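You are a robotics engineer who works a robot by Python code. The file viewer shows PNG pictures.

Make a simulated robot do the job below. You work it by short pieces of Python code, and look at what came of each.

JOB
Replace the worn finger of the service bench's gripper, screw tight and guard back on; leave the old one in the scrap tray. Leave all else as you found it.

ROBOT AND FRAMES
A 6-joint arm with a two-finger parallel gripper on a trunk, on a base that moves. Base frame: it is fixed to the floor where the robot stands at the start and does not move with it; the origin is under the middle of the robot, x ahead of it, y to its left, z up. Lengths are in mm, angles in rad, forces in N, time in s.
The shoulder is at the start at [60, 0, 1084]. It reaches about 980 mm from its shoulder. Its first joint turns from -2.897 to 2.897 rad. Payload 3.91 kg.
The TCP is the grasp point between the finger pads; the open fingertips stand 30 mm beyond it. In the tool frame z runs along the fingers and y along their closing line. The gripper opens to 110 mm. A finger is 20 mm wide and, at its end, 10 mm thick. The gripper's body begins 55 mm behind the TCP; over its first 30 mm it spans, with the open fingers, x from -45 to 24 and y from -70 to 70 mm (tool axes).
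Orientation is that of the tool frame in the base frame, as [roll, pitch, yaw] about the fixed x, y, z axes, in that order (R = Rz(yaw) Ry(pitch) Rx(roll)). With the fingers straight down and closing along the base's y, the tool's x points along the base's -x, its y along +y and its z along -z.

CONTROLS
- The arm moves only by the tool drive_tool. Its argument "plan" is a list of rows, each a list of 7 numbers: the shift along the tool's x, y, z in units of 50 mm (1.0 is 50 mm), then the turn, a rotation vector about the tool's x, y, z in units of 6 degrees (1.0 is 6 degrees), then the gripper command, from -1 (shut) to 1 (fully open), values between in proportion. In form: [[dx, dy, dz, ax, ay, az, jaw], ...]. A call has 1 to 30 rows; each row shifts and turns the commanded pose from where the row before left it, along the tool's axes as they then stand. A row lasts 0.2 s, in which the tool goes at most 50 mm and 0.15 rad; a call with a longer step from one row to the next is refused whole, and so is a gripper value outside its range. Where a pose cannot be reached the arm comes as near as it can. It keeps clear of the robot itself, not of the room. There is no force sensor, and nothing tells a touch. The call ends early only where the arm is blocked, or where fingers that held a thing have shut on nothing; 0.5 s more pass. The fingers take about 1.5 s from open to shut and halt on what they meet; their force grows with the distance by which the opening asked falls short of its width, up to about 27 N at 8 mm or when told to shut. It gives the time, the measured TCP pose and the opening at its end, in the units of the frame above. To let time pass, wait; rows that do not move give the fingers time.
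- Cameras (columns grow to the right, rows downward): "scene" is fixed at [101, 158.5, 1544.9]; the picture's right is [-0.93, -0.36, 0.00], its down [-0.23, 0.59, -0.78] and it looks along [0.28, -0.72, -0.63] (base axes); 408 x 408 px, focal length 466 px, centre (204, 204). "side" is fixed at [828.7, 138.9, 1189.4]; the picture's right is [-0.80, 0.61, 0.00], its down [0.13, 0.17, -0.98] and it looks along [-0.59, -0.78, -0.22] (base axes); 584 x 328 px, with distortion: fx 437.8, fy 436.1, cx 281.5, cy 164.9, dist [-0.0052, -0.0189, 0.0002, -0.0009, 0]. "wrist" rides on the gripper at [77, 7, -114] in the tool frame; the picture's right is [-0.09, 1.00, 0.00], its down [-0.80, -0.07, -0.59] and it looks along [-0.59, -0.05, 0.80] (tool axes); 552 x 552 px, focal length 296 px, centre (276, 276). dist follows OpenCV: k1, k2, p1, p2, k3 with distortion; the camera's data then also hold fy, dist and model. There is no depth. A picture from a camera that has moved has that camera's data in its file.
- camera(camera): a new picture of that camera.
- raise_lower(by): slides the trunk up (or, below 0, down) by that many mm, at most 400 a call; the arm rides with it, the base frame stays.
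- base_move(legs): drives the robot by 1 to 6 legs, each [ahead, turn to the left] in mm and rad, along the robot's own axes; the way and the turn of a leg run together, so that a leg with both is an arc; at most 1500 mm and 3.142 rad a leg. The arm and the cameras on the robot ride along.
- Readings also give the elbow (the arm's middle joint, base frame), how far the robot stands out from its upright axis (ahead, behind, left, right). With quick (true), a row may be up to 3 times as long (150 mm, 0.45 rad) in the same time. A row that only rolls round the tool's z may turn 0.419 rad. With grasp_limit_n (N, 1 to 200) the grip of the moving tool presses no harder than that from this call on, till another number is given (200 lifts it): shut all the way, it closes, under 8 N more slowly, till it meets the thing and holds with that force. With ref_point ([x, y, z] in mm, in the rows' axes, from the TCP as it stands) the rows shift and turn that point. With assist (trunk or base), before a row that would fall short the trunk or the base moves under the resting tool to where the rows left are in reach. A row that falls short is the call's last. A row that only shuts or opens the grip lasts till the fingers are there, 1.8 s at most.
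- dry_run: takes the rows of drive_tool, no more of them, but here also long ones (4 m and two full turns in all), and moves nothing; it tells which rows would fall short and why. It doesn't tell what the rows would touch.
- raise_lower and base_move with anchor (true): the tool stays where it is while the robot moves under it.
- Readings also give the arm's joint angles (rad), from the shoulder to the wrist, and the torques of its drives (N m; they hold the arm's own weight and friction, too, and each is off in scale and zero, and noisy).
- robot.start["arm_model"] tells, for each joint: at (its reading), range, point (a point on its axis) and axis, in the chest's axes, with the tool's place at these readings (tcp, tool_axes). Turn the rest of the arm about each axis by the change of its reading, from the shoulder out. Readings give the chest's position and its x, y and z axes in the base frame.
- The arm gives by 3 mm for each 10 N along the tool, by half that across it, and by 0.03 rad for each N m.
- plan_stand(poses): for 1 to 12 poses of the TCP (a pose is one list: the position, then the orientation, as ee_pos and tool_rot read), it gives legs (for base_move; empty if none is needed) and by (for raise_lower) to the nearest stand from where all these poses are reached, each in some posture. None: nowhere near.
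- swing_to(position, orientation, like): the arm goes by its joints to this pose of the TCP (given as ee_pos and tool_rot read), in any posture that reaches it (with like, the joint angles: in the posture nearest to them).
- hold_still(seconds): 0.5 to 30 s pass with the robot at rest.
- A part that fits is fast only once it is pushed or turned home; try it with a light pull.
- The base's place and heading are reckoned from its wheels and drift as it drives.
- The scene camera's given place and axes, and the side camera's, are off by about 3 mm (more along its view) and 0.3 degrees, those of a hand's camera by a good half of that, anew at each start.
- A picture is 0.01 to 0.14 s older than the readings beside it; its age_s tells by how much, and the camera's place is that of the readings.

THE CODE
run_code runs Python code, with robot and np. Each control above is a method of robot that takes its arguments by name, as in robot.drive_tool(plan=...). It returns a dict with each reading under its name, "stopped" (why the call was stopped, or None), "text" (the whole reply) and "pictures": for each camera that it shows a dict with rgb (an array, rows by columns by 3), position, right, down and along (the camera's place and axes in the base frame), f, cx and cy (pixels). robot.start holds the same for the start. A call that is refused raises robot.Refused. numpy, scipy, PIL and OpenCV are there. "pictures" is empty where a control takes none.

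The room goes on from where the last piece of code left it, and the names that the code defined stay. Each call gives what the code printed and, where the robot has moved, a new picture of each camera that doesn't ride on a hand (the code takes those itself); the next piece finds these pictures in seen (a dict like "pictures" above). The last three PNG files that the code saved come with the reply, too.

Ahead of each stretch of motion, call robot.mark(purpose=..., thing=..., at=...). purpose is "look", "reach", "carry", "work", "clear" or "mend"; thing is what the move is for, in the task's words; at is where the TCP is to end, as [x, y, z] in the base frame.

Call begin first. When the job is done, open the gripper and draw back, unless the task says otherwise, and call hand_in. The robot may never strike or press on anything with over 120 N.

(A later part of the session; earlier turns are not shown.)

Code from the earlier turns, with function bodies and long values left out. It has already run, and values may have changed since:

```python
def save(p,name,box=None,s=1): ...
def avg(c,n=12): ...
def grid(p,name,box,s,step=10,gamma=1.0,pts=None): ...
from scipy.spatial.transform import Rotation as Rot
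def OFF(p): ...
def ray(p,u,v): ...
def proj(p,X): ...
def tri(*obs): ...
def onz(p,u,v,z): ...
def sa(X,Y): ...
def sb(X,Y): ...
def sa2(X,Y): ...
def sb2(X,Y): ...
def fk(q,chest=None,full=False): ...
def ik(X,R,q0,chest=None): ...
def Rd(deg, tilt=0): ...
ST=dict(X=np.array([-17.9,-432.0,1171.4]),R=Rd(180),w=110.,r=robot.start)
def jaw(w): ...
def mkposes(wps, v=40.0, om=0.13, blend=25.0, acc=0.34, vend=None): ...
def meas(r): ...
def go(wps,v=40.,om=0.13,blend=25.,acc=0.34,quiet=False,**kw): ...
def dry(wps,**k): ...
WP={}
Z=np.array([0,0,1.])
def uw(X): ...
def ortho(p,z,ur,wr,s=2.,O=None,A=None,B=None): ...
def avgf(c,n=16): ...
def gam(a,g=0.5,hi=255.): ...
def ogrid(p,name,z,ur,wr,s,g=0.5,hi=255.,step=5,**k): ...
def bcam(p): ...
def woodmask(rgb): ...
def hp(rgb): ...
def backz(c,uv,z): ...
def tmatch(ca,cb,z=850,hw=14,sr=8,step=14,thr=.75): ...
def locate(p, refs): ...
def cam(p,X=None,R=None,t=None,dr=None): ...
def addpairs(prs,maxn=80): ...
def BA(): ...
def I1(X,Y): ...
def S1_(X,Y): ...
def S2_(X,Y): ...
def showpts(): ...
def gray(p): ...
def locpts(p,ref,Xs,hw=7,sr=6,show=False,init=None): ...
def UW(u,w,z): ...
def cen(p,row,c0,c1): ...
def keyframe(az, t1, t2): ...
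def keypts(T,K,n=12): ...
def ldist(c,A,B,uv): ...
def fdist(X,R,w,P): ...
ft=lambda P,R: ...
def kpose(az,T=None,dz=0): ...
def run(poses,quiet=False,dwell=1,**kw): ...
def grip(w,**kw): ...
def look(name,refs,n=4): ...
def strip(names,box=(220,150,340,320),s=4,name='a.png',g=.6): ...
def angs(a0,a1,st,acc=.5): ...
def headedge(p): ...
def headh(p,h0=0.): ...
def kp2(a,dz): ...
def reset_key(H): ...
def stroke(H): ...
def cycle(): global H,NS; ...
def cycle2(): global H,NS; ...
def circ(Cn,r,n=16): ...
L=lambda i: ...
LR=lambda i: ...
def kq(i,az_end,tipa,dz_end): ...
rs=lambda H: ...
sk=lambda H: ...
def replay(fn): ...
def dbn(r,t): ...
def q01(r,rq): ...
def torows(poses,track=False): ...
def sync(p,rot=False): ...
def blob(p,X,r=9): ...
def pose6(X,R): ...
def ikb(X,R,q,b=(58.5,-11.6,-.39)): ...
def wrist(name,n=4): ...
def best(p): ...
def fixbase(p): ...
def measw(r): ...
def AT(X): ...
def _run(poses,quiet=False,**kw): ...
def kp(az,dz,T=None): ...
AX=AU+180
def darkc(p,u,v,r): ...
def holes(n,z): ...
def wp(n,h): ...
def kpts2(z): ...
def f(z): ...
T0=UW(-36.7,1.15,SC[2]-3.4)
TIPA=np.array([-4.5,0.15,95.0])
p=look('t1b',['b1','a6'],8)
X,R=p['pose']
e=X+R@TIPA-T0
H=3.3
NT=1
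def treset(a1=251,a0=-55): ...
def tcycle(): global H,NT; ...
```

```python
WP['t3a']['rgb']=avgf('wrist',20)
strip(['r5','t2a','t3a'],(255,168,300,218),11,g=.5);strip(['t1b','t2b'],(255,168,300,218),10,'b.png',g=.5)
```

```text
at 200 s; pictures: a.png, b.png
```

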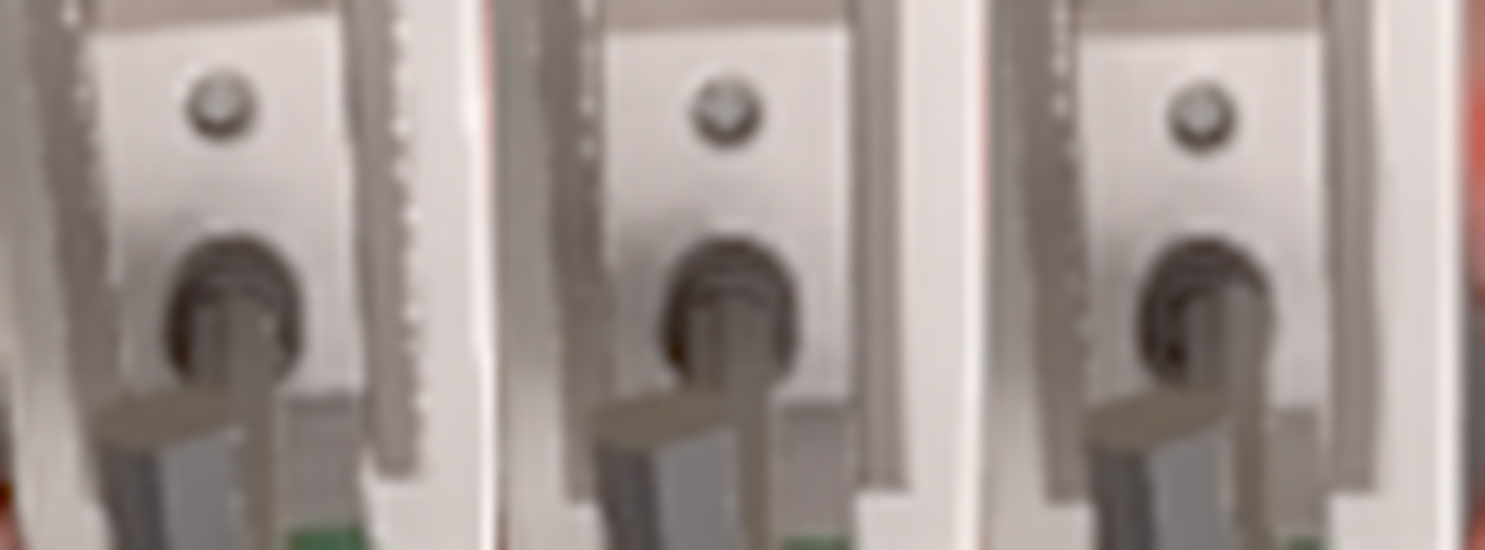

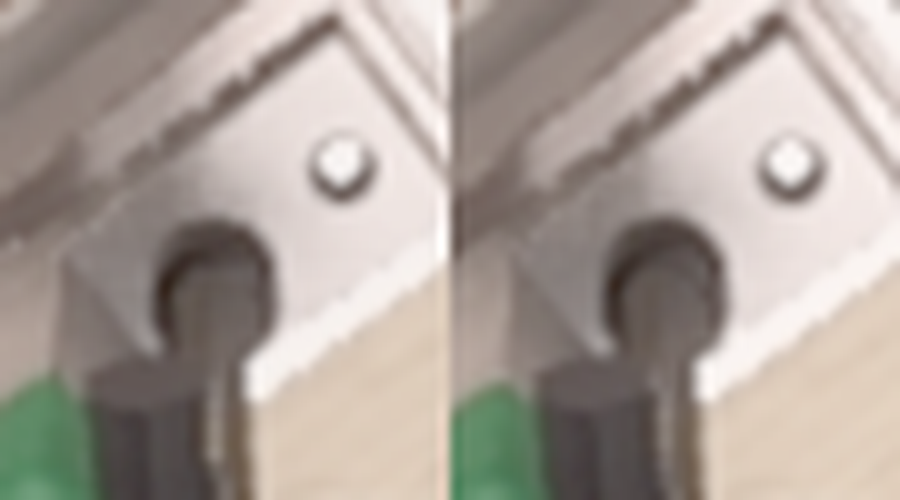

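```python
H=2.3
robot.mark(purpose='mend',thing='hex key',at=AT(kp(251,H)[0]))
sh=np.array([1.3,-.1,0])
X0_,R0_,_=kp(251,6.2)
run([(X0_-Z*1.5,R0_,0),(X0_,R0_,0),(X0_+sh,R0_,0)],dwell=2);ST['X']=ST['X']-sh
p=look('t3c',['r3','r5'],8);X,R=p['pose'];e=X+R@TIPA-T0;print('tip-T0',e)
strip(['r4','t3a','t3c'],(255,168,300,218),11,g=.5)
```

```text
t 200.7 pos [ 296.11 -589.98 1093.5 ] err [ 0.56  1.3  -0.01] rot err deg [-0.26  0.25 -0.32] w 4.6 
   q [0.873, 0.529, 0.0, 1.447, -0.009, 1.159, -2.492] tq [-0.08, -22.8, -1.07, -9.41, -0.28, -0.23, -0.19]
t3c cam in tool [  78.58    8.01 -114.12]
n 176 res px 0.04551006296715343 d [0.06 0.28 0.33 0.01 0.03 0.  ]
   vs cmd [1.16 1.07 0.33] [-0.28  0.22 -0.37] age 0.12
tip-T0 [0.86 0.61 6.56]
at 201 s; pictures: scene, side, a.png
```

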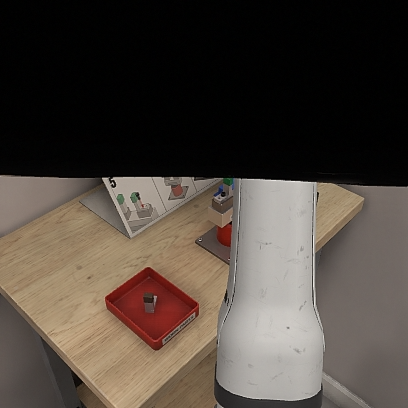

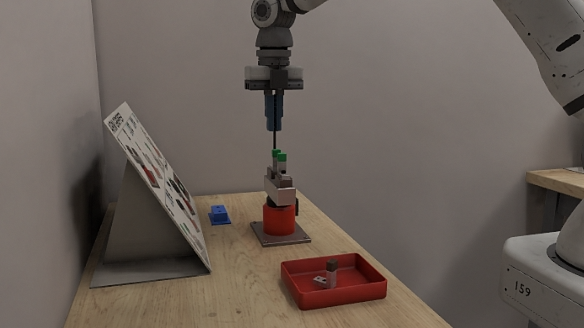

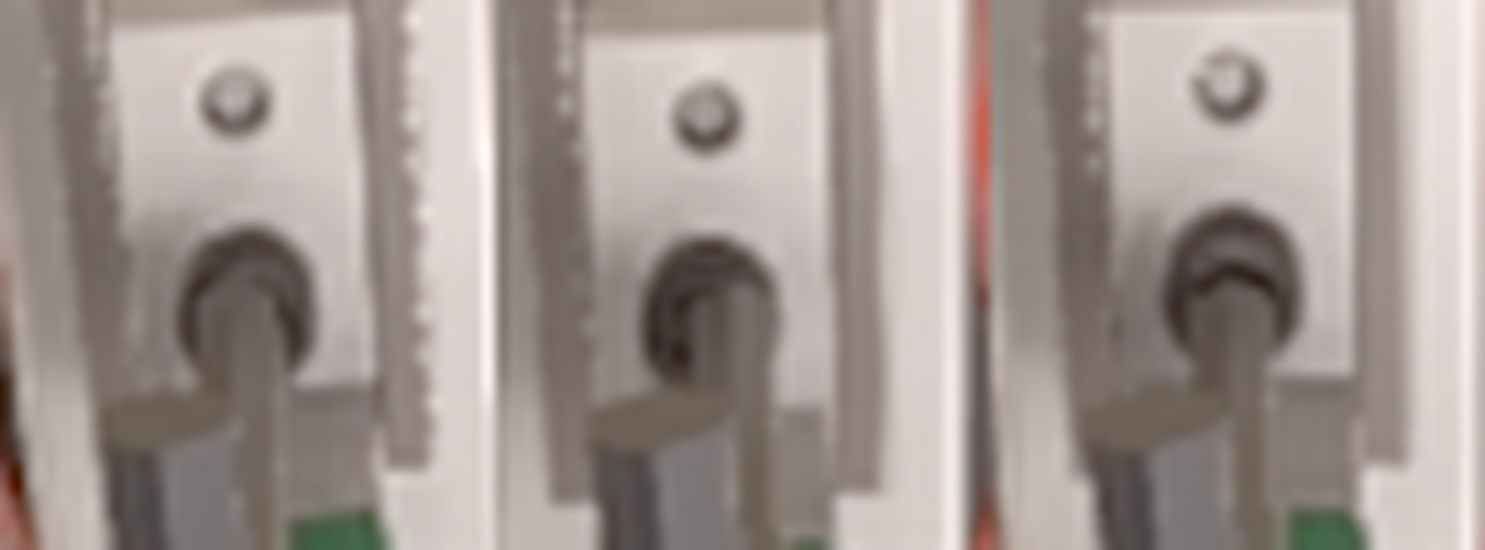

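```python
ST['X']=ST['X']+np.array([.4,.3,0])
robot.mark(purpose='work',thing='screw',at=AT(kp(-55,H-.83)[0]))
run([kp(251,d) for d in(5.6,4.8,3.8,2.8,1.8)],dwell=1)
p=look('t3d',['r3','r5'],6);X,R=p['pose'];e=X+R@TIPA-T0;print('tip-T0',e)
strip(['t2a','t3d'],(255,168,300,218),11,g=.5)
if e[2]<3.4:
    run([kp(a,H-.6-.83*(251-a)/306) for a in angs(251,-55,16,.3)],dwell=2,quick=True);H-=.83
    p=look('t3b',['t1b'],6);X,R=p['pose'];print('H',H,'tip-T0',X+R@TIPA-T0,'head',headh(p,H))
    strip(['t1b','t2b','t3b'],(255,168,300,218),10,'b.png',g=.5)
```

```text
t 202.0 pos [ 294.7  -591.05 1089.6 ] err [0.46 0.13 0.49] rot err deg [-0.21  0.23 -0.32] w 4.6 
   q [0.874, 0.532, 0.0, 1.45, -0.007, 1.152, -2.496] tq [0.43, -23.1, -0.8, -10.13, -0.35, -0.25, -0.25]
t3d cam in tool [  77.04    7.22 -113.92]
n 176 res px 0.04525764569041258 d [ 0.03  0.31  0.18  0.01  0.01 -0.07]
   vs cmd [0.58 0.6  0.96] [-0.25  0.17 -0.37] age 0.12
tip-T0 [0.34 0.2  2.79]
t 206.9 pos [ 297.51 -590.2  1088.1 ] err [-0.28  0.4  -0.  ] rot err deg [-0.28 -0.08 -0.29] w 4.6 
   q [0.873, 0.532, 0.0, 1.454, 0.002, 1.143, 2.843] tq [0.61, -23.03, -0.62, -9.46, -0.41, -0.11, -0.24]
t3b cam in tool [  77.52    6.35 -115.42]
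n 174 res px 0.07832639652464479 d [-0.02  0.59 -0.62  0.    0.05  0.23]
   vs cmd [0.   0.86 0.16] [-0.34 -0.11 -0.06] age 0.12
H 1.4699999999999998 tip-T0 [0.18 0.26 0.97] head (3.52, 0.03)
at 207 s; pictures: scene, side, a.png, b.png
```

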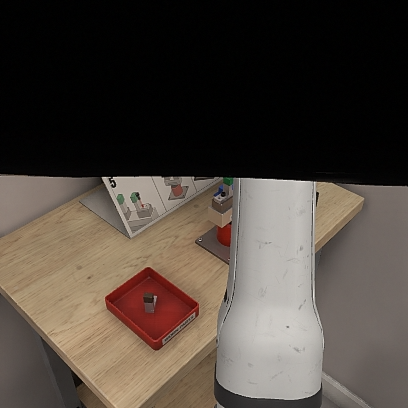

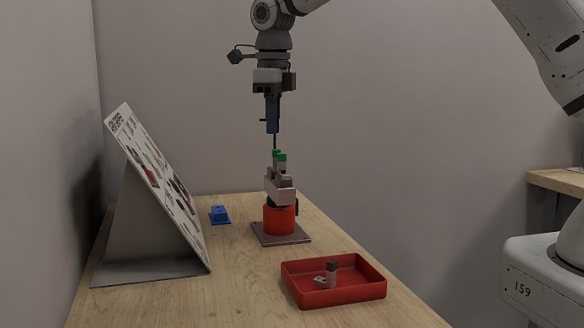

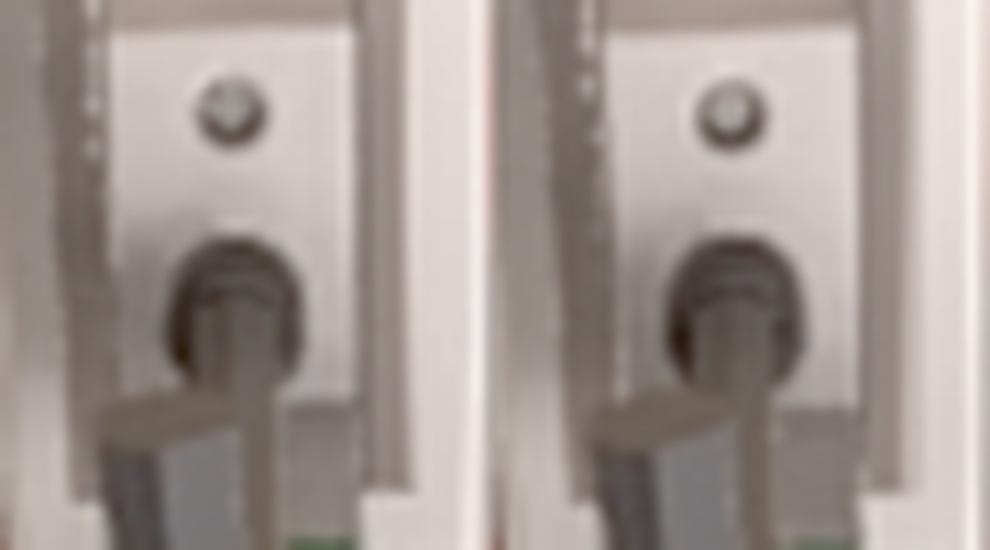

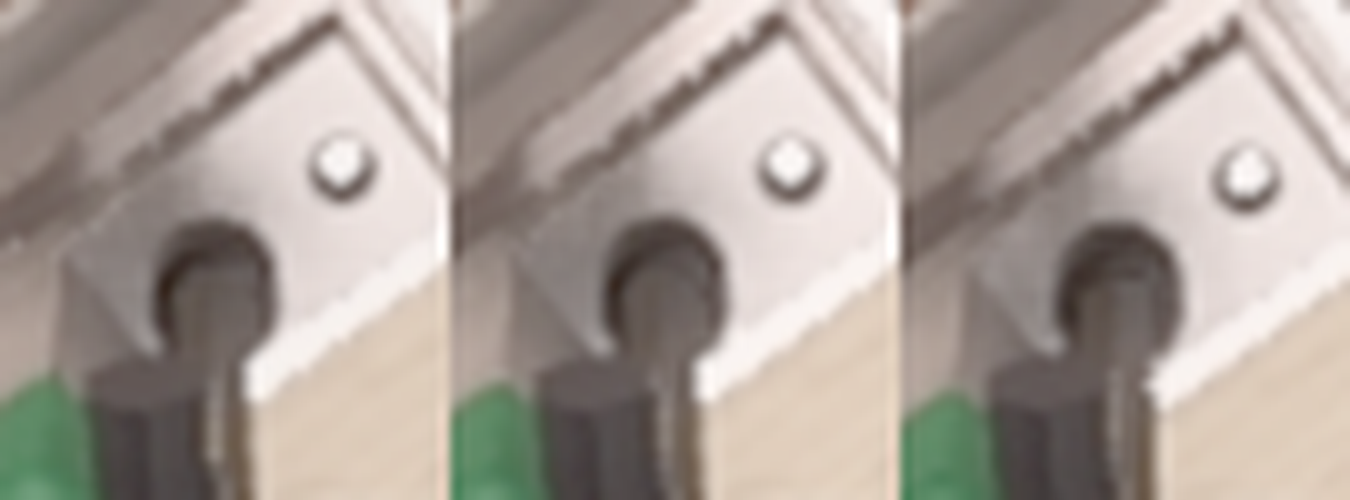

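```python
def treset2(tag,a1=251,a0=-55,refs=('r3','r5'),ref=np.array([.05,.3,0])):
    run([kp(a0,H+1.5),kp(a0,H+4.5),kp(a0,H+6.5)]+[kp(a,H+6.8-1.6*(a-a0)/(a1-a0)) for a in angs(a0,a1,22,.3)]+[kp(a1,H+4.3)],dwell=2,quick=True)
    p=look(tag+'0',refs,4);X,R=p['pose'];e=X+R@TIPA-T0;print('above',e)
    e=(e-ref)*[1,1,0]
    if np.linalg.norm(e)>.3: ST['X']=ST['X']+.65*e
    run([kp(a1,H+d) for d in(3.9,3.2,2.2,1,-.4)],dwell=1)
    p=look(tag+'a',refs,6);X,R=p['pose'];e=X+R@TIPA-T0;print('H',H,'tip-T0',e)
    if e[2]-H>1.4: raise RuntimeError('not in')
robot.mark(purpose='work',thing='screw',at=AT(kp(-55,H-.83)[0]))
treset2('t4')
run([kp(a,H-.6-.83*(251-a)/306) for a in angs(251,-55,16,.3)],dwell=2,quick=True);H-=.83
p=look('t4b',['t1b'],6);X,R=p['pose'];print('H',H,'tip-T0',X+R@TIPA-T0,'head',headh(p,H))
strip(['t4a','t3b','t4b'],(255,168,300,218),10,'b.png',g=.5)
```

```text
t 211.6 pos [ 293.08 -592.03 1093.2 ] err [-1.1  -0.85  0.12] rot err deg [-0.27  0.06 -0.32] w 4.6 
   q [0.876, 0.531, 0.0, 1.447, -0.005, 1.157, -2.499] tq [0.03, -23.75, -1.11, -9.95, -0.25, -0.25, -0.13]
t40 cam in tool [  77.33    4.86 -114.14]
n 179 res px 0.041055125863522335 d [ 0.27  0.53  0.16 -0.03  0.03  0.04]
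   vs cmd [ 0.25 -0.22  0.  ] [-0.32  0.03 -0.25] age 0.119
above [ 0.18 -0.74  5.8 ]
t 212.9 pos [ 295.28 -592.06 1090.7 ] err [ 1.11 -0.85  2.32] rot err deg [-0.52  0.22 -0.5 ] w 4.6 
   q [0.873, 0.531, 0.0, 1.454, -0.009, 1.147, -2.492] tq [-1.27, -22.23, -0.96, -8.29, 0.08, -0.06, -0.21]
t4a cam in tool [  77.38    8.53 -113.15]
n 179 res px 0.04091496903706116 d [ 0.1   0.82  0.29  0.05 -0.07  0.07]
   vs cmd [0.66 0.66 2.03] [-0.45  0.12 -0.35] age 0.119
H 1.4699999999999998 tip-T0 [ 0.44 -0.1   3.11]
Traceback (most recent call last):
  File "code98", line 11, in <module>
    treset2('t4')
    ~~~~~~~^^^^^^
  File "code98", line 9, in treset2
    if e[2]-H>1.4: raise RuntimeError('not in')
                   ^^^^^^^^^^^^^^^^^^^^^^^^^^^^
RuntimeError: not in
at 213 s; pictures: scene, side
```

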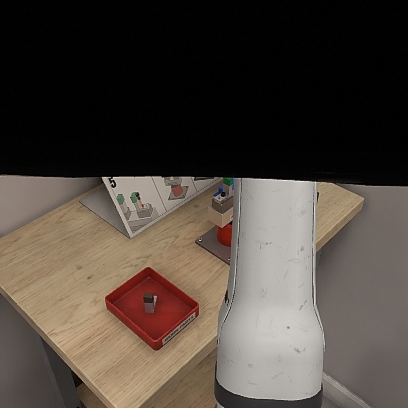

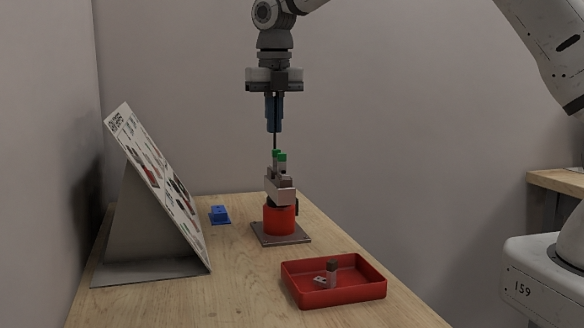

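```python
WP['t4a']['rgb']=avgf('wrist',20)
strip(['t3d','t40','t4a'],(260,172,295,212),14,g=.5)
for n in('r4','r5','t2a','t3a','t3c','t3d','t40','t4a'):
    p=WP[n];print(n,round(p['pose'][0][2],2),round(best(p)[0][2],2),round(p['cmd'][0][2],2),headh(p,2),np.round(darkc(p,275.5,177.5,3.2),2))
```

```text
r4 1094.68 1094.7 1095.68 (6.01, 0.04) [275.98 176.81]
r5 1091.68 1091.16 1090.97 (6.08, 0.1) [274.66 177.27]
t2a 1090.89 1089.59 1090.15 (5.05, 0.01) [275.64 177.86]
t3a 1092.37 1092.28 1089.31 (4.99, -0.14) [273.87 178.27]
t3c 1093.84 1093.51 1093.51 (4.34, 0.2) [276.3  175.91]
t3d 1090.07 1089.88 1089.11 (4.23, 0.13) [276.07 178.1 ]
t40 1093.08 1092.92 1093.08 (3.36, 0.12) [276.73 177.97]
t4a 1090.4 1090.11 1088.38 (3.84, 0.31) [276.16 178.4 ]
at 213 s; pictures: a.png
```

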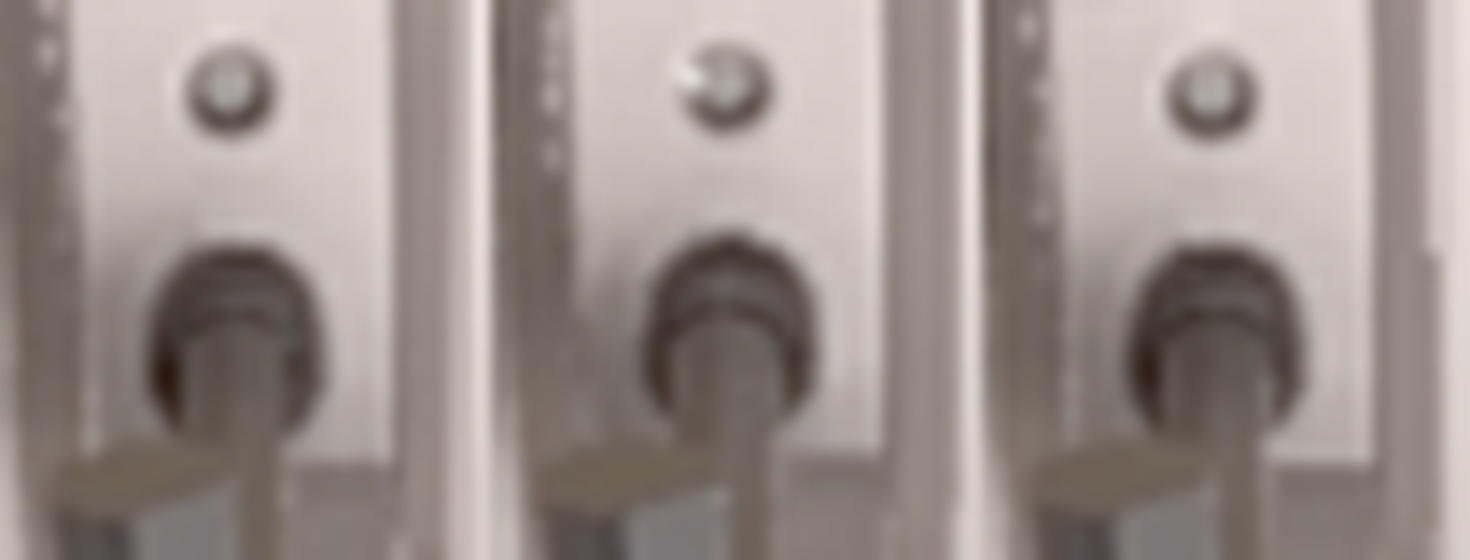

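```python
ST['X']=ST['X']+np.array([.35,0,0])
H=.85   # key height at the socket's bottom, as the pictures measure it
A=np.r_[np.arange(247,175,-7.),angs(177,-55,16,.5)]
run([kp(251,2.0)]+[kp(a,np.interp(-a,[-251,-177,-120],[2.4,1.9,H-.3])-.83*(251-a)/306) for a in A],dwell=2,quick=True)
p=look('t4b',['t1b'],6);X,R=p['pose'];print('tip-T0',X+R@TIPA-T0,'head',headh(p,1))
strip(['t2b','t3b','t4b'],(255,168,300,218),10,'b.png',g=.5)
```

```text
t 219.0 pos [ 299.21 -590.22 1088.1 ] err [1.36 0.35 1.13] rot err deg [-0.12  0.3  -0.41] w 4.6 
   q [0.869, 0.538, 0.0, 1.45, -0.003, 1.148, 2.848] tq [0.51, -23.29, -0.93, -8.67, -0.33, 0.13, -0.19]
t4b cam in tool [  76.28    7.25 -114.16]
n 174 res px 0.06800514927327583 d [ 0.23  0.08 -0.03 -0.09  0.03 -0.  ]
   vs cmd [1.3  0.56 0.77] [-0.21  0.25 -0.33] age 0.119
tip-T0 [0.95 0.21 0.48] head (2.71, 0.4)
at 219 s; pictures: scene, side, b.png
```

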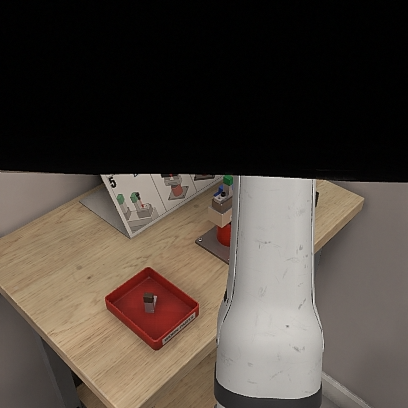

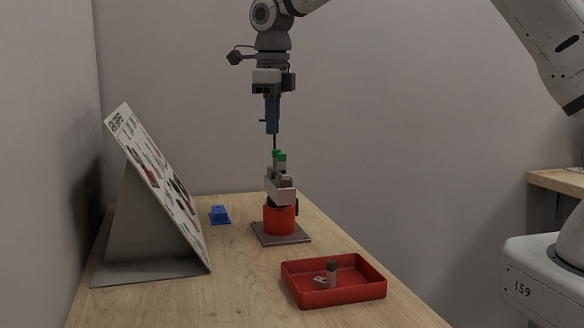

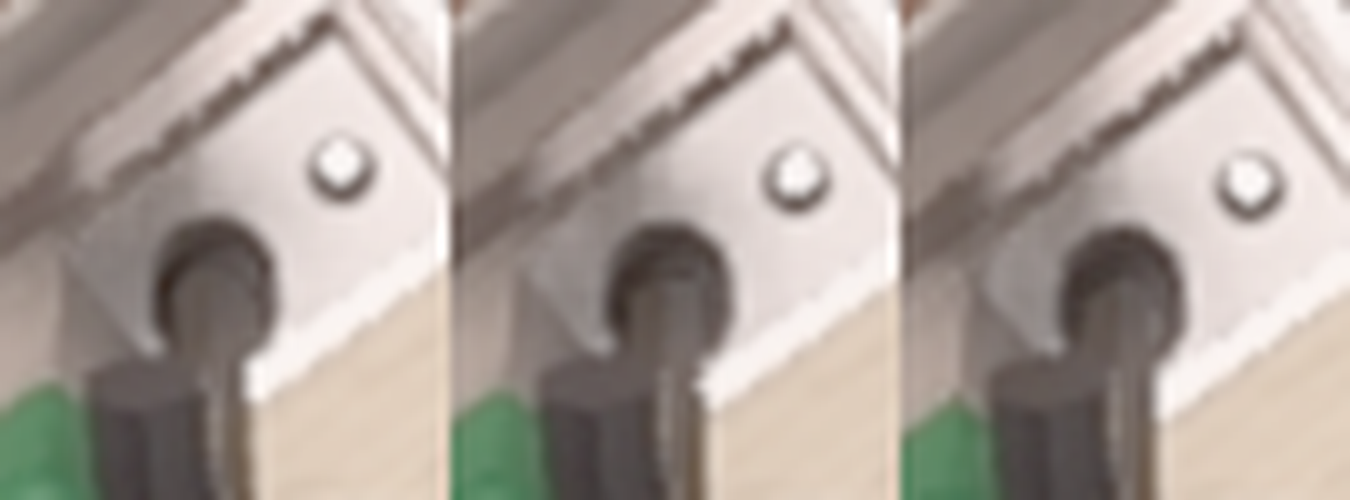

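```python
H=0.6
robot.mark(purpose='work',thing='screw',at=AT(kp(0,0)[0]))
a0,a1=-55,260
run([kp(a0,H+1.5),kp(a0,H+4.5),kp(a0,H+6.5)]+[kp(a,H+6.8-1.6*(a-a0)/(a1-a0)) for a in angs(a0,a1,22,.3)]+[kp(a1,H+4.3)],dwell=2,quick=True)
p=look('t50',['r3','r5'],4);p['rgb']=avgf('wrist',20);X,R=p['pose'];e=X+R@TIPA-T0;print('above',e,headh(p,1))
grid(p,'a.png',(258,168,297,215),18,gamma=0.5,step=5,pts=proj(cam(p),circ(T0+4.1*Z,5)+[T0+4.1*Z,UW(-48.3,1.2,989.45),X+R@(TIPA+[2.89,0,0])]))
```

```text
t 223.7 pos [ 293.3  -590.63 1094.  ] err [-1.56  0.74  1.86] rot err deg [-0.39  0.03 -0.1 ] w 4.6 
   q [0.874, 0.529, 0.0, 1.449, -0.005, 1.155, -2.656] tq [-0.16, -22.32, -1.11, -10.16, -0.19, -0.2, -0.12]
t50 cam in tool [  76.72    6.02 -113.09]
n 147 res px 0.056165460956890456 d [ 0.15  0.07  0.14 -0.04 -0.07  0.03]
   vs cmd [-0.37  1.03  1.27] [-0.4  -0.04 -0.1 ] age 0.119
above [-0.27  0.34  6.12] (2.98, -0.18)
at 224 s; pictures: scene, side, a.png
```

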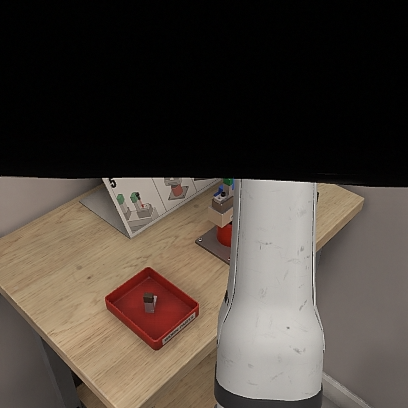

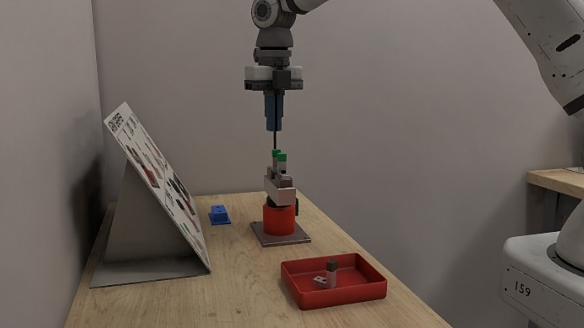

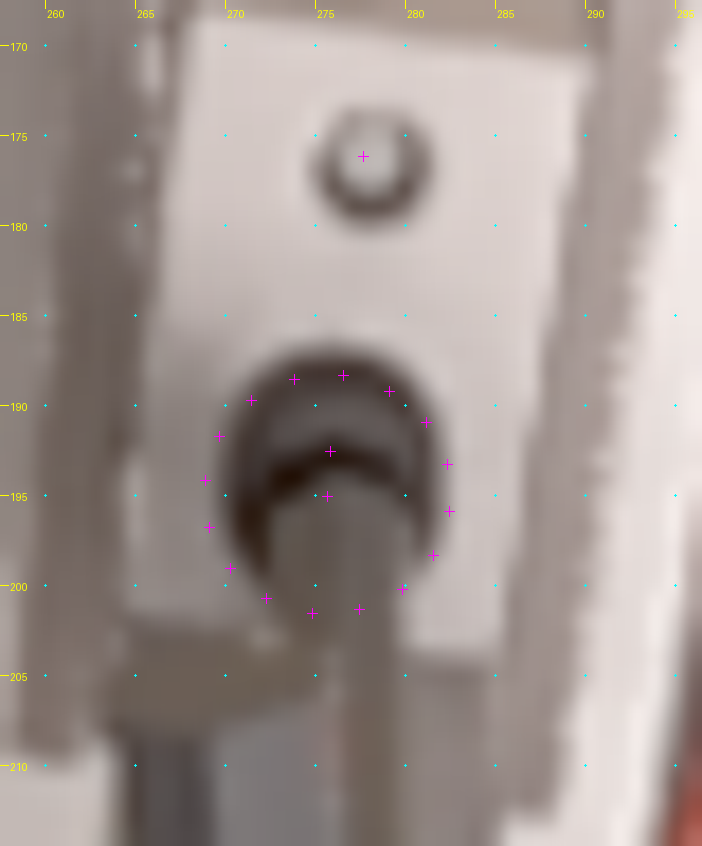

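```python
Xo=kp(260,4.9)[0];TIPA=np.array([-5.3,.15,95.]);KT=.7;Xn,Rn,_=kp(260,4.9)
ST['X']=ST['X']+.6*Rn[:,0]*[1,1,0]+Z*1.0
A=np.r_[np.arange(257,195,-6.),angs(197,135,12,.5)]
run([kp(260,4.4),kp(260,3.2),kp(260,2.4)]+[kp(a,np.interp(-a,[-260,-200,-160],[2.2,1.2,-.3])-(260-a)/360) for a in A],dwell=1,quick=True)
p=look('t5a',['a5','a3'],6);X,R=p['pose'];print('tip-T0',X+R@TIPA-T0)
strip(['a5','t5a'],(255,168,300,218),10,'b.png',g=.5)
```

```text
t 228.4 pos [ 293.4  -584.53 1086.7 ] err [ 1.06 -0.04  0.06] rot err deg [-0.4   0.06 -0.63] w 4.6 
   q [0.873, 0.52, 0.0, 1.478, -0.01, 1.147, -0.463] tq [0.61, -20.38, -0.62, -8.04, -0.36, 0.55, -0.24]
t5a cam in tool [  79.52    6.59 -114.61]
n 257 res px 0.18113412293803322 d [-1.12  0.91  0.04 -0.04  0.    0.52]
   vs cmd [-1.02  1.9   0.64] [-0.48  0.14 -0.1 ] age 0.102
tip-T0 [-1.26  1.16  0.  ]
at 228 s; pictures: scene, side, b.png
```

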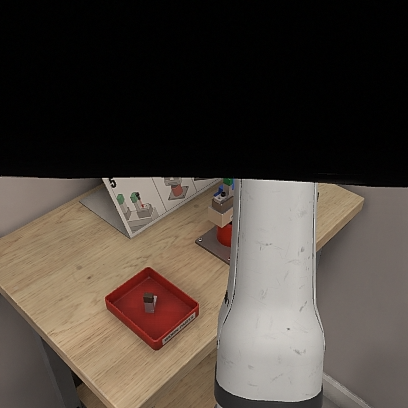

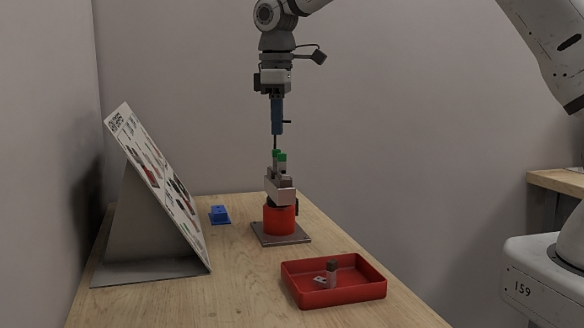

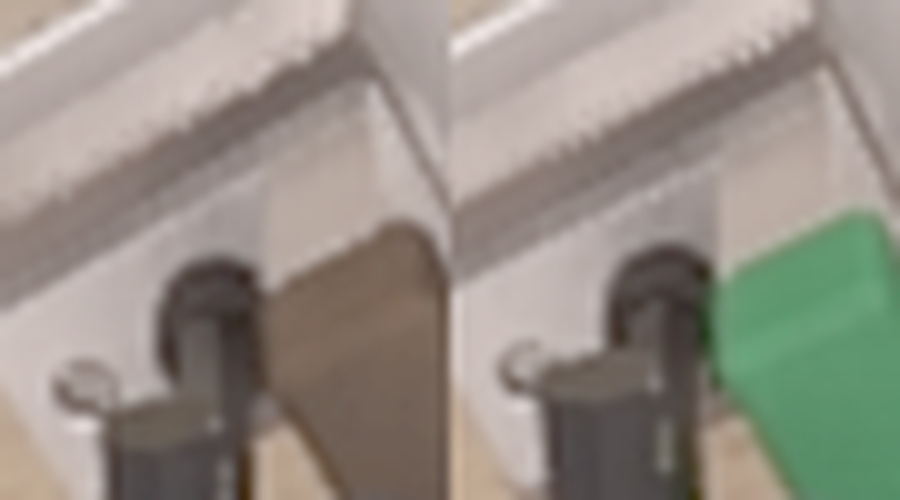

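```python
ST['X']=ST['X']-np.array([.25,-.7,0])
az=135
def step(d,n=2):
    global az
    r=run([kp(az-d*(i+1)/n,-.1-(260-az+d*(i+1)/n)/360) for i in range(n)],dwell=0,quick=True,quiet=True);az-=d
    X,R=measw(r);ye=np.degrees(Rot.from_matrix(R@ST['R'].T).as_rotvec())[2]
    print(az,'yaw err',round(ye,2),'w',r['width'],'tq',r['joint torques'],'z',round(X[2],1));return r['joint torques'][6]+.21,r['width'],ye
while az>-40:
    tq,w,ye=step(19)
    if tq>.13 or w>5.1 or ye>.5:break
p=wrist('t5b',6);strip(['t5a','t5b'],(240,160,320,290),6,'b.png',g=.5)
```

```text
116 yaw err -0.43 w 4.6 tq [0.57, -21.7, -0.71, -9.96, -0.36, -0.1, -0.17] z 1086.7
97 yaw err -0.34 w 4.6 tq [0.59, -22.97, -1.05, -9.52, -0.53, -0.16, -0.18] z 1086.1
78 yaw err -0.36 w 4.6 tq [0.6, -21.99, -0.83, -10.46, -0.46, -0.24, -0.23] z 1086.8
59 yaw err -0.39 w 4.6 tq [-0.21, -22.17, -0.96, -9.66, -0.51, -0.06, -0.2] z 1087.5
40 yaw err -0.46 w 4.6 tq [0.36, -22.86, -0.61, -9.52, -0.52, 0.0, -0.19] z 1087.8
21 yaw err -0.49 w 4.6 tq [0.35, -21.86, -0.46, -8.13, -0.56, 0.07, -0.22] z 1086.1
2 yaw err -0.34 w 4.6 tq [0.11, -23.11, -1.44, -8.9, -0.48, -0.11, -0.17] z 1086.1
-17 yaw err 0.2 w 4.7 tq [0.72, -21.57, -0.43, -9.87, -0.29, 0.27, -0.04] z 1085.9
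t5b cam in tool [  77.02    6.66 -114.34]
at 235 s; pictures: scene, side, b.png
```

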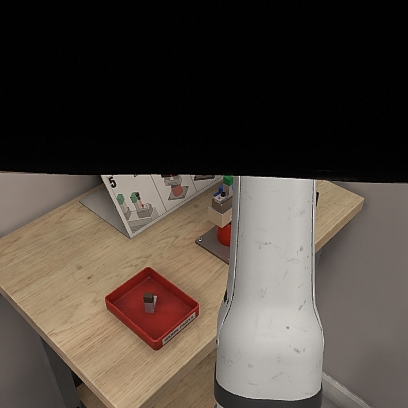

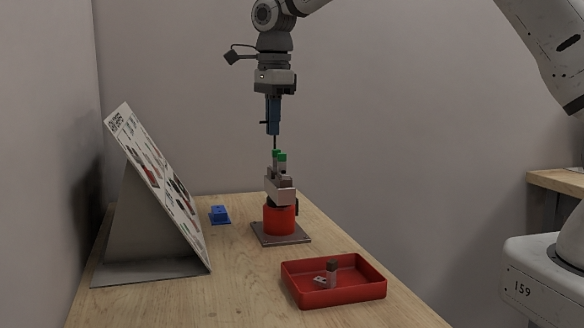

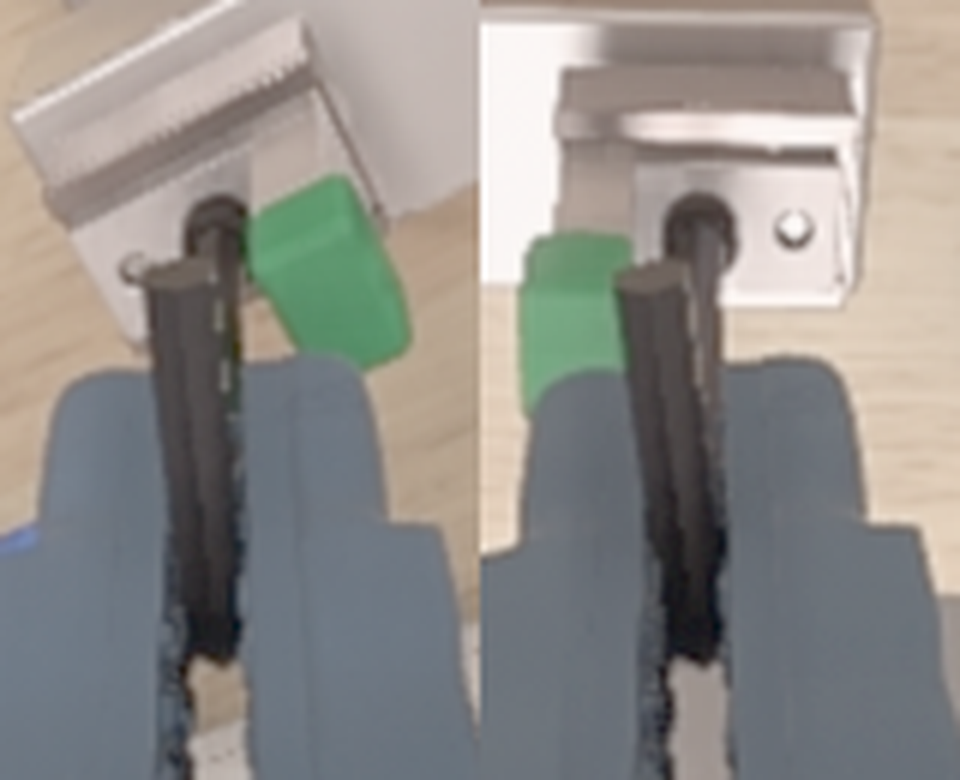

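```python
def keytw(p):
    g=np.asarray(p['rgb'],np.float32).mean(2);return g
def fine(d):
    global az
    r=run([kp(az-d/2,-.9),kp(az-d,-.9)],dwell=1,quiet=True);az-=d
    X,R=measw(r);ye=np.degrees(Rot.from_matrix(R@ST['R'].T).as_rotvec())[2]
    print(az,'yaw err',round(ye,2),'w',r['width'],'tq',r['joint torques'],'z',round(X[2],1));wrist(f'z{az}',6);return r['joint torques'][6]+.21,r['width']
nm=['t5b']
for i in range(2):
    tq,w=fine(4);nm.append(f'z{az}')
    if tq>.45 or w>5.6:break
strip(nm,(245,180,305,280),8,'b.png',g=.5)
```

```text
-21 yaw err 0.37 w 4.7 tq [0.36, -22.22, -0.75, -8.75, -0.04, 0.6, 0.03] z 1085.9
z-21 cam in tool [  77.16    7.83 -114.88]
-25 yaw err 0.18 w 4.7 tq [0.08, -23.02, -0.8, -9.07, -0.05, 0.02, 0.02] z 1086.5
z-25 cam in tool [  79.25    7.72 -112.96]
at 236 s; pictures: scene, side, b.png
```

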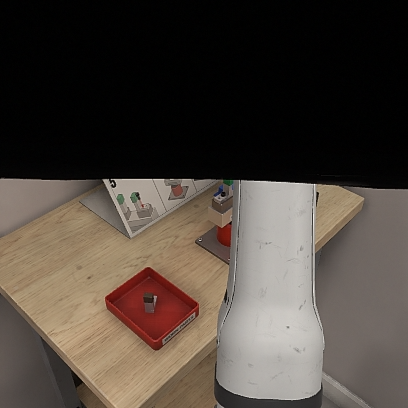

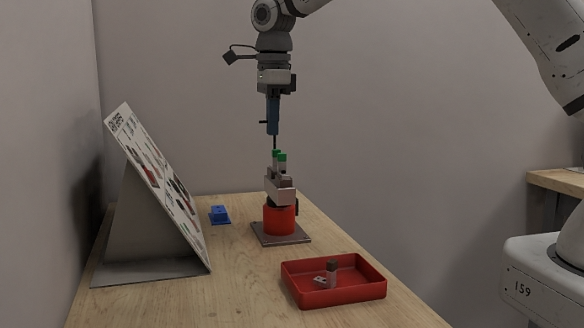

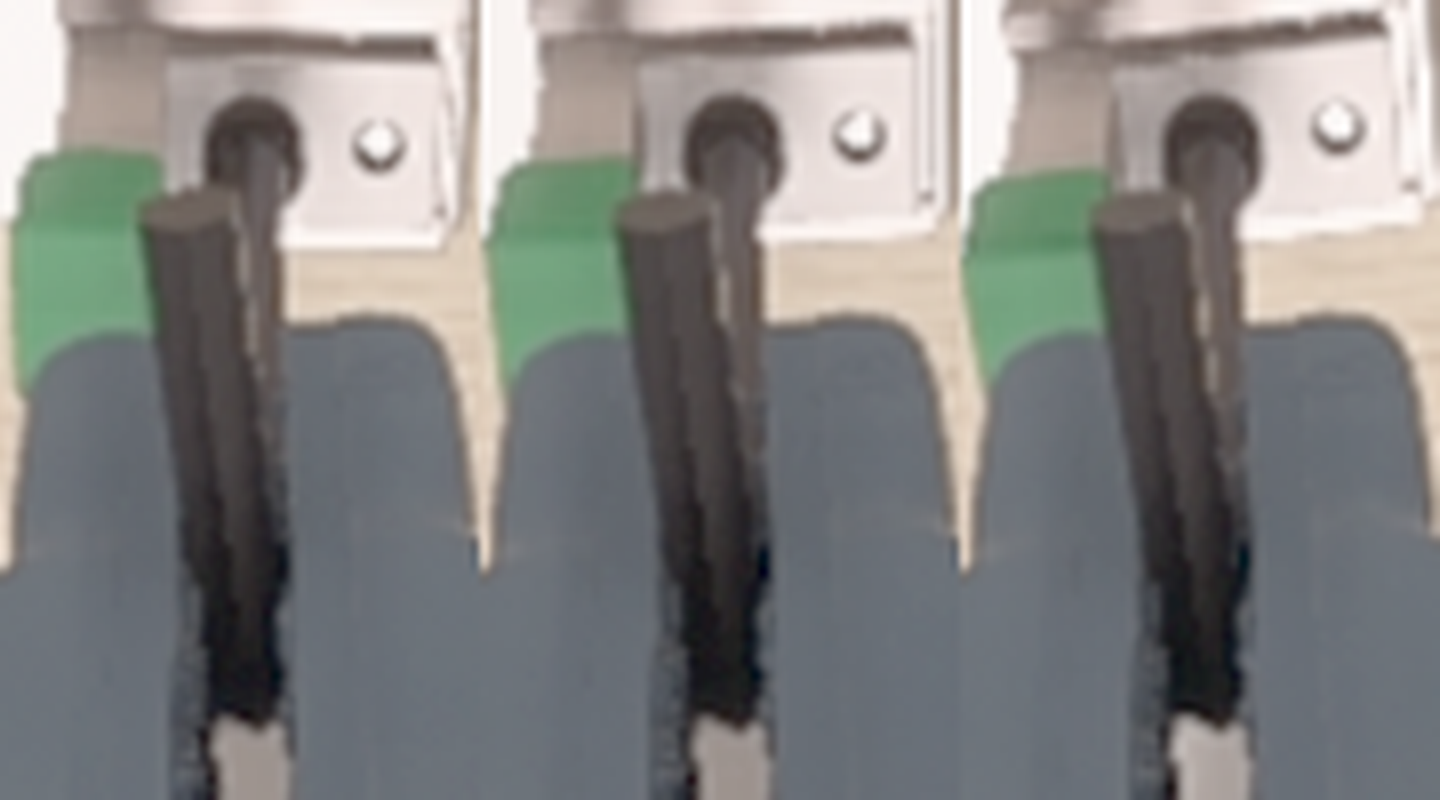

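```python
nm=nm[-1:]
for i in range(2):
    tq,w=fine(4);nm.append(f'z{az}')
    if tq>.42 or w>5.5:break
strip(nm,(245,180,305,280),8,'b.png',g=.5)
```

```text
-29 yaw err 0.4 w 4.6 tq [-0.04, -23.06, -0.68, -8.62, -0.04, 0.32, 0.04] z 1086.5
z-29 cam in tool [  76.7     7.01 -115.15]
-33 yaw err 0.39 w 4.7 tq [0.32, -22.29, -0.77, -8.63, 0.02, 0.49, 0.16] z 1086.5
z-33 cam in tool [  76.96    7.31 -113.95]
at 238 s; pictures: scene, side, b.png
```

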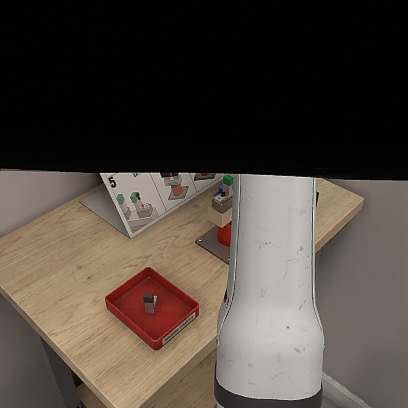

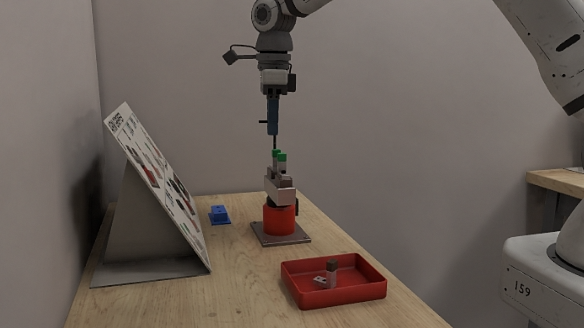

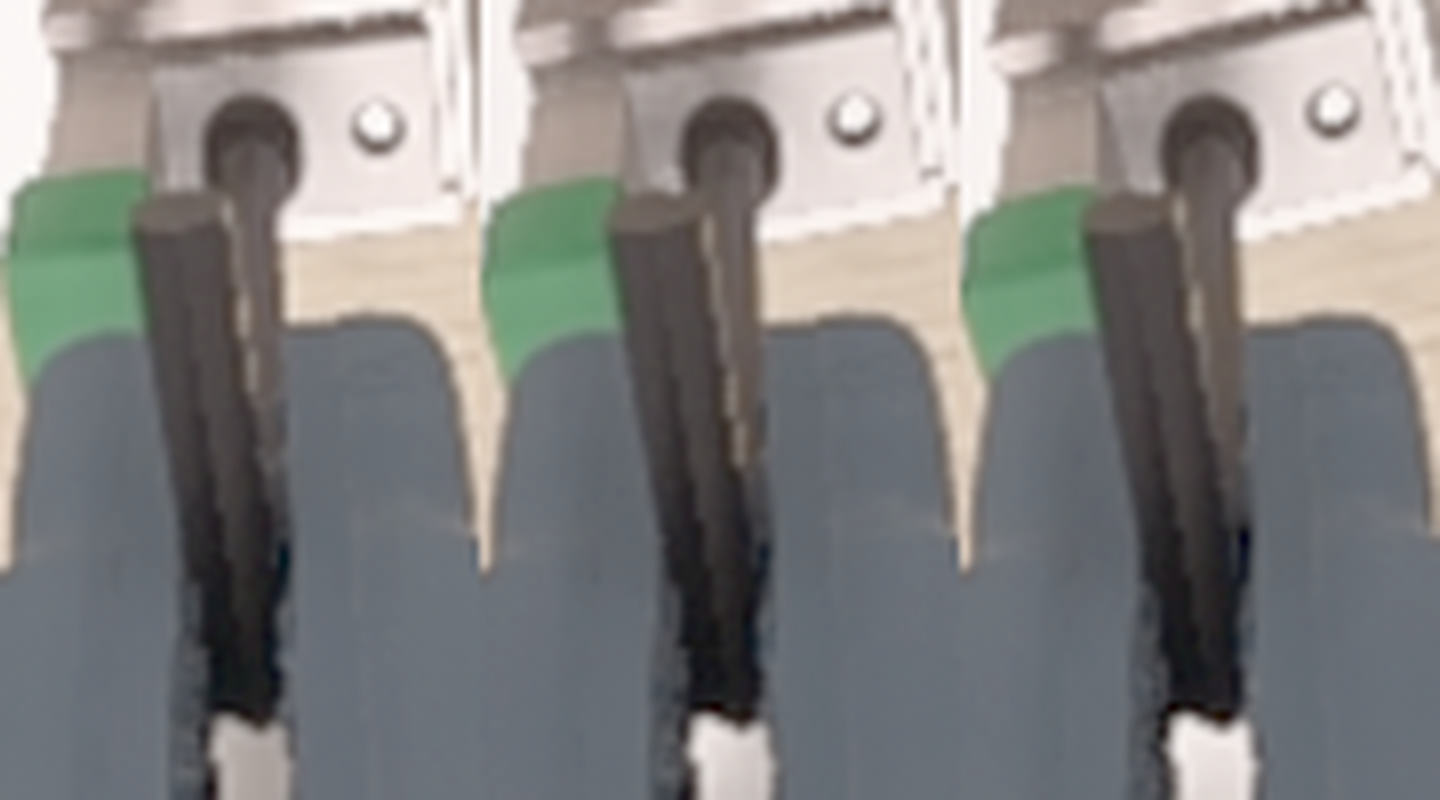

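```python
import inspect
robot.mark(purpose="work",thing="screw",at=AT(kp(-41,-.9)[0]))
for i in range(2):
    t,w=fine(4)
    if t>0.48 or w>4.95: break
strip([n for n in ['z-21','z-25','z-29','z-33','z-37','z-41'] if n in WP],box=(220,150,340,320),s=3)
```

```text
-37 yaw err 0.38 w 4.8 tq [-0.07, -21.86, -0.78, -8.73, -0.02, 0.59, 0.14] z 1086.4
z-37 cam in tool [  77.6    5.8 -113. ]
-41 yaw err 0.25 w 5.3 tq [-0.38, -22.68, -0.76, -8.58, 0.23, 0.47, 0.12] z 1086.4
z-41 cam in tool [  77.27    7.39 -113.9 ]
at 239 s; pictures: scene, side
```

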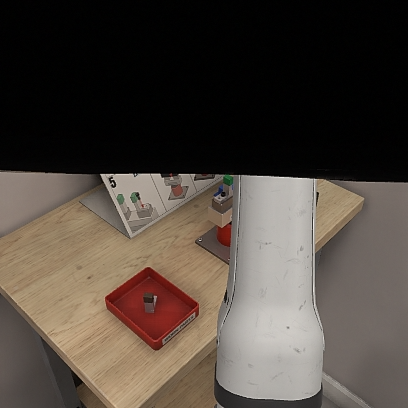

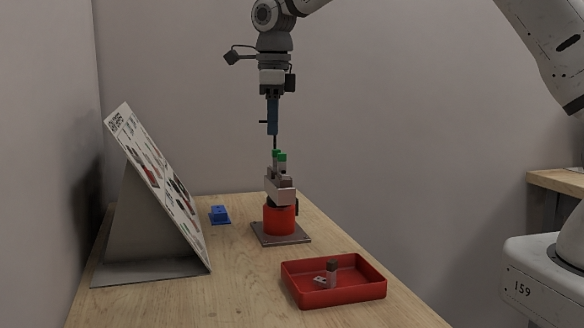

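```python
print([k for k in WP if k.startswith('z')])
strip([n for n in ['z-21','z-25','z-29','z-33','z-37','z-41'] if n in WP],box=(220,150,340,320),s=3,name='b.png')
save(WP['z-41']['rgb'],'c.png',None,2)
```

```text
['z-21', 'z-25', 'z-29', 'z-33', 'z-37', 'z-41']
at 239 s; pictures: c.png
```

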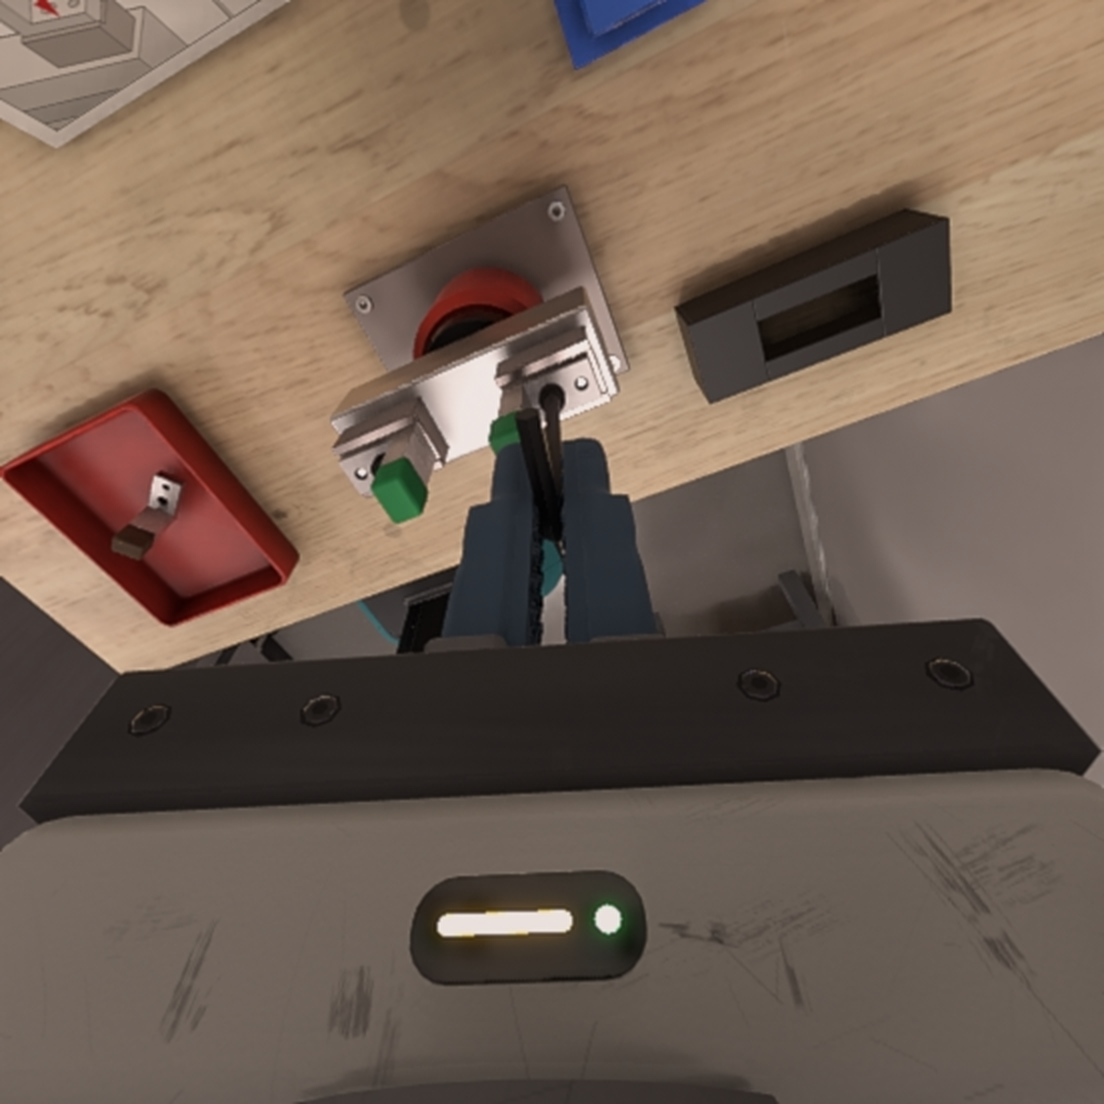

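```python
import os
print(os.getcwd(), [f for f in os.listdir('.') if f.endswith('.png')][:80])
strip(['z-21','z-25','z-29'],box=(220,170,320,300),s=4,name='a.png')
strip(['z-33','z-37','z-41'],box=(220,170,320,300),s=4,name='b.png')
print(list(WP.keys()))
```

```text
/workdir/runs/start0 ['a.png', 'c.png', 'b.png']
['g1', 'g2', 'g3', 'g4', 'g5', 'g6', 's1', 's2', 'k1', 'k2', 'k3', 'k4', 'k5', 'i1', 'i2', 'i3', 'i4', 'i5', 'a1', 'a2', 'a3', 'a4', 'tmp', 'a5', 'a6', 'b1', 'b2', 'b3', 'u3a', 'u3b', 'u4a', 'u4b', 'u5a', 'u5c', 'u5b', 'u6b', 'u6c', 'u7a', 'u7b', 'm1', 'm2', 'm3', 'm4', 'm5', 'n1', 'n2', 'n3', 'n4', 'n5', 'n6', 'f1', 'f2', 'f3', 't1', 'p1', 'p2', 'p3', 'p4', 'p5', 'p6', 'p7', 'p8', 'q1', 'q2', 'q3', 'q4', 'q5', 'r1', 'r2', 'r3', 'r4', 'r5', 't1b', 't2a', 't2b', 't3a', 't3c', 't3d', 't3b', 't40', 't4a', 't4b', 't50', 't5a', 't5b', 'z-21', 'z-25', 'z-29', 'z-33', 'z-37', 'z-41']
at 239 s; pictures: a.png, b.png
```

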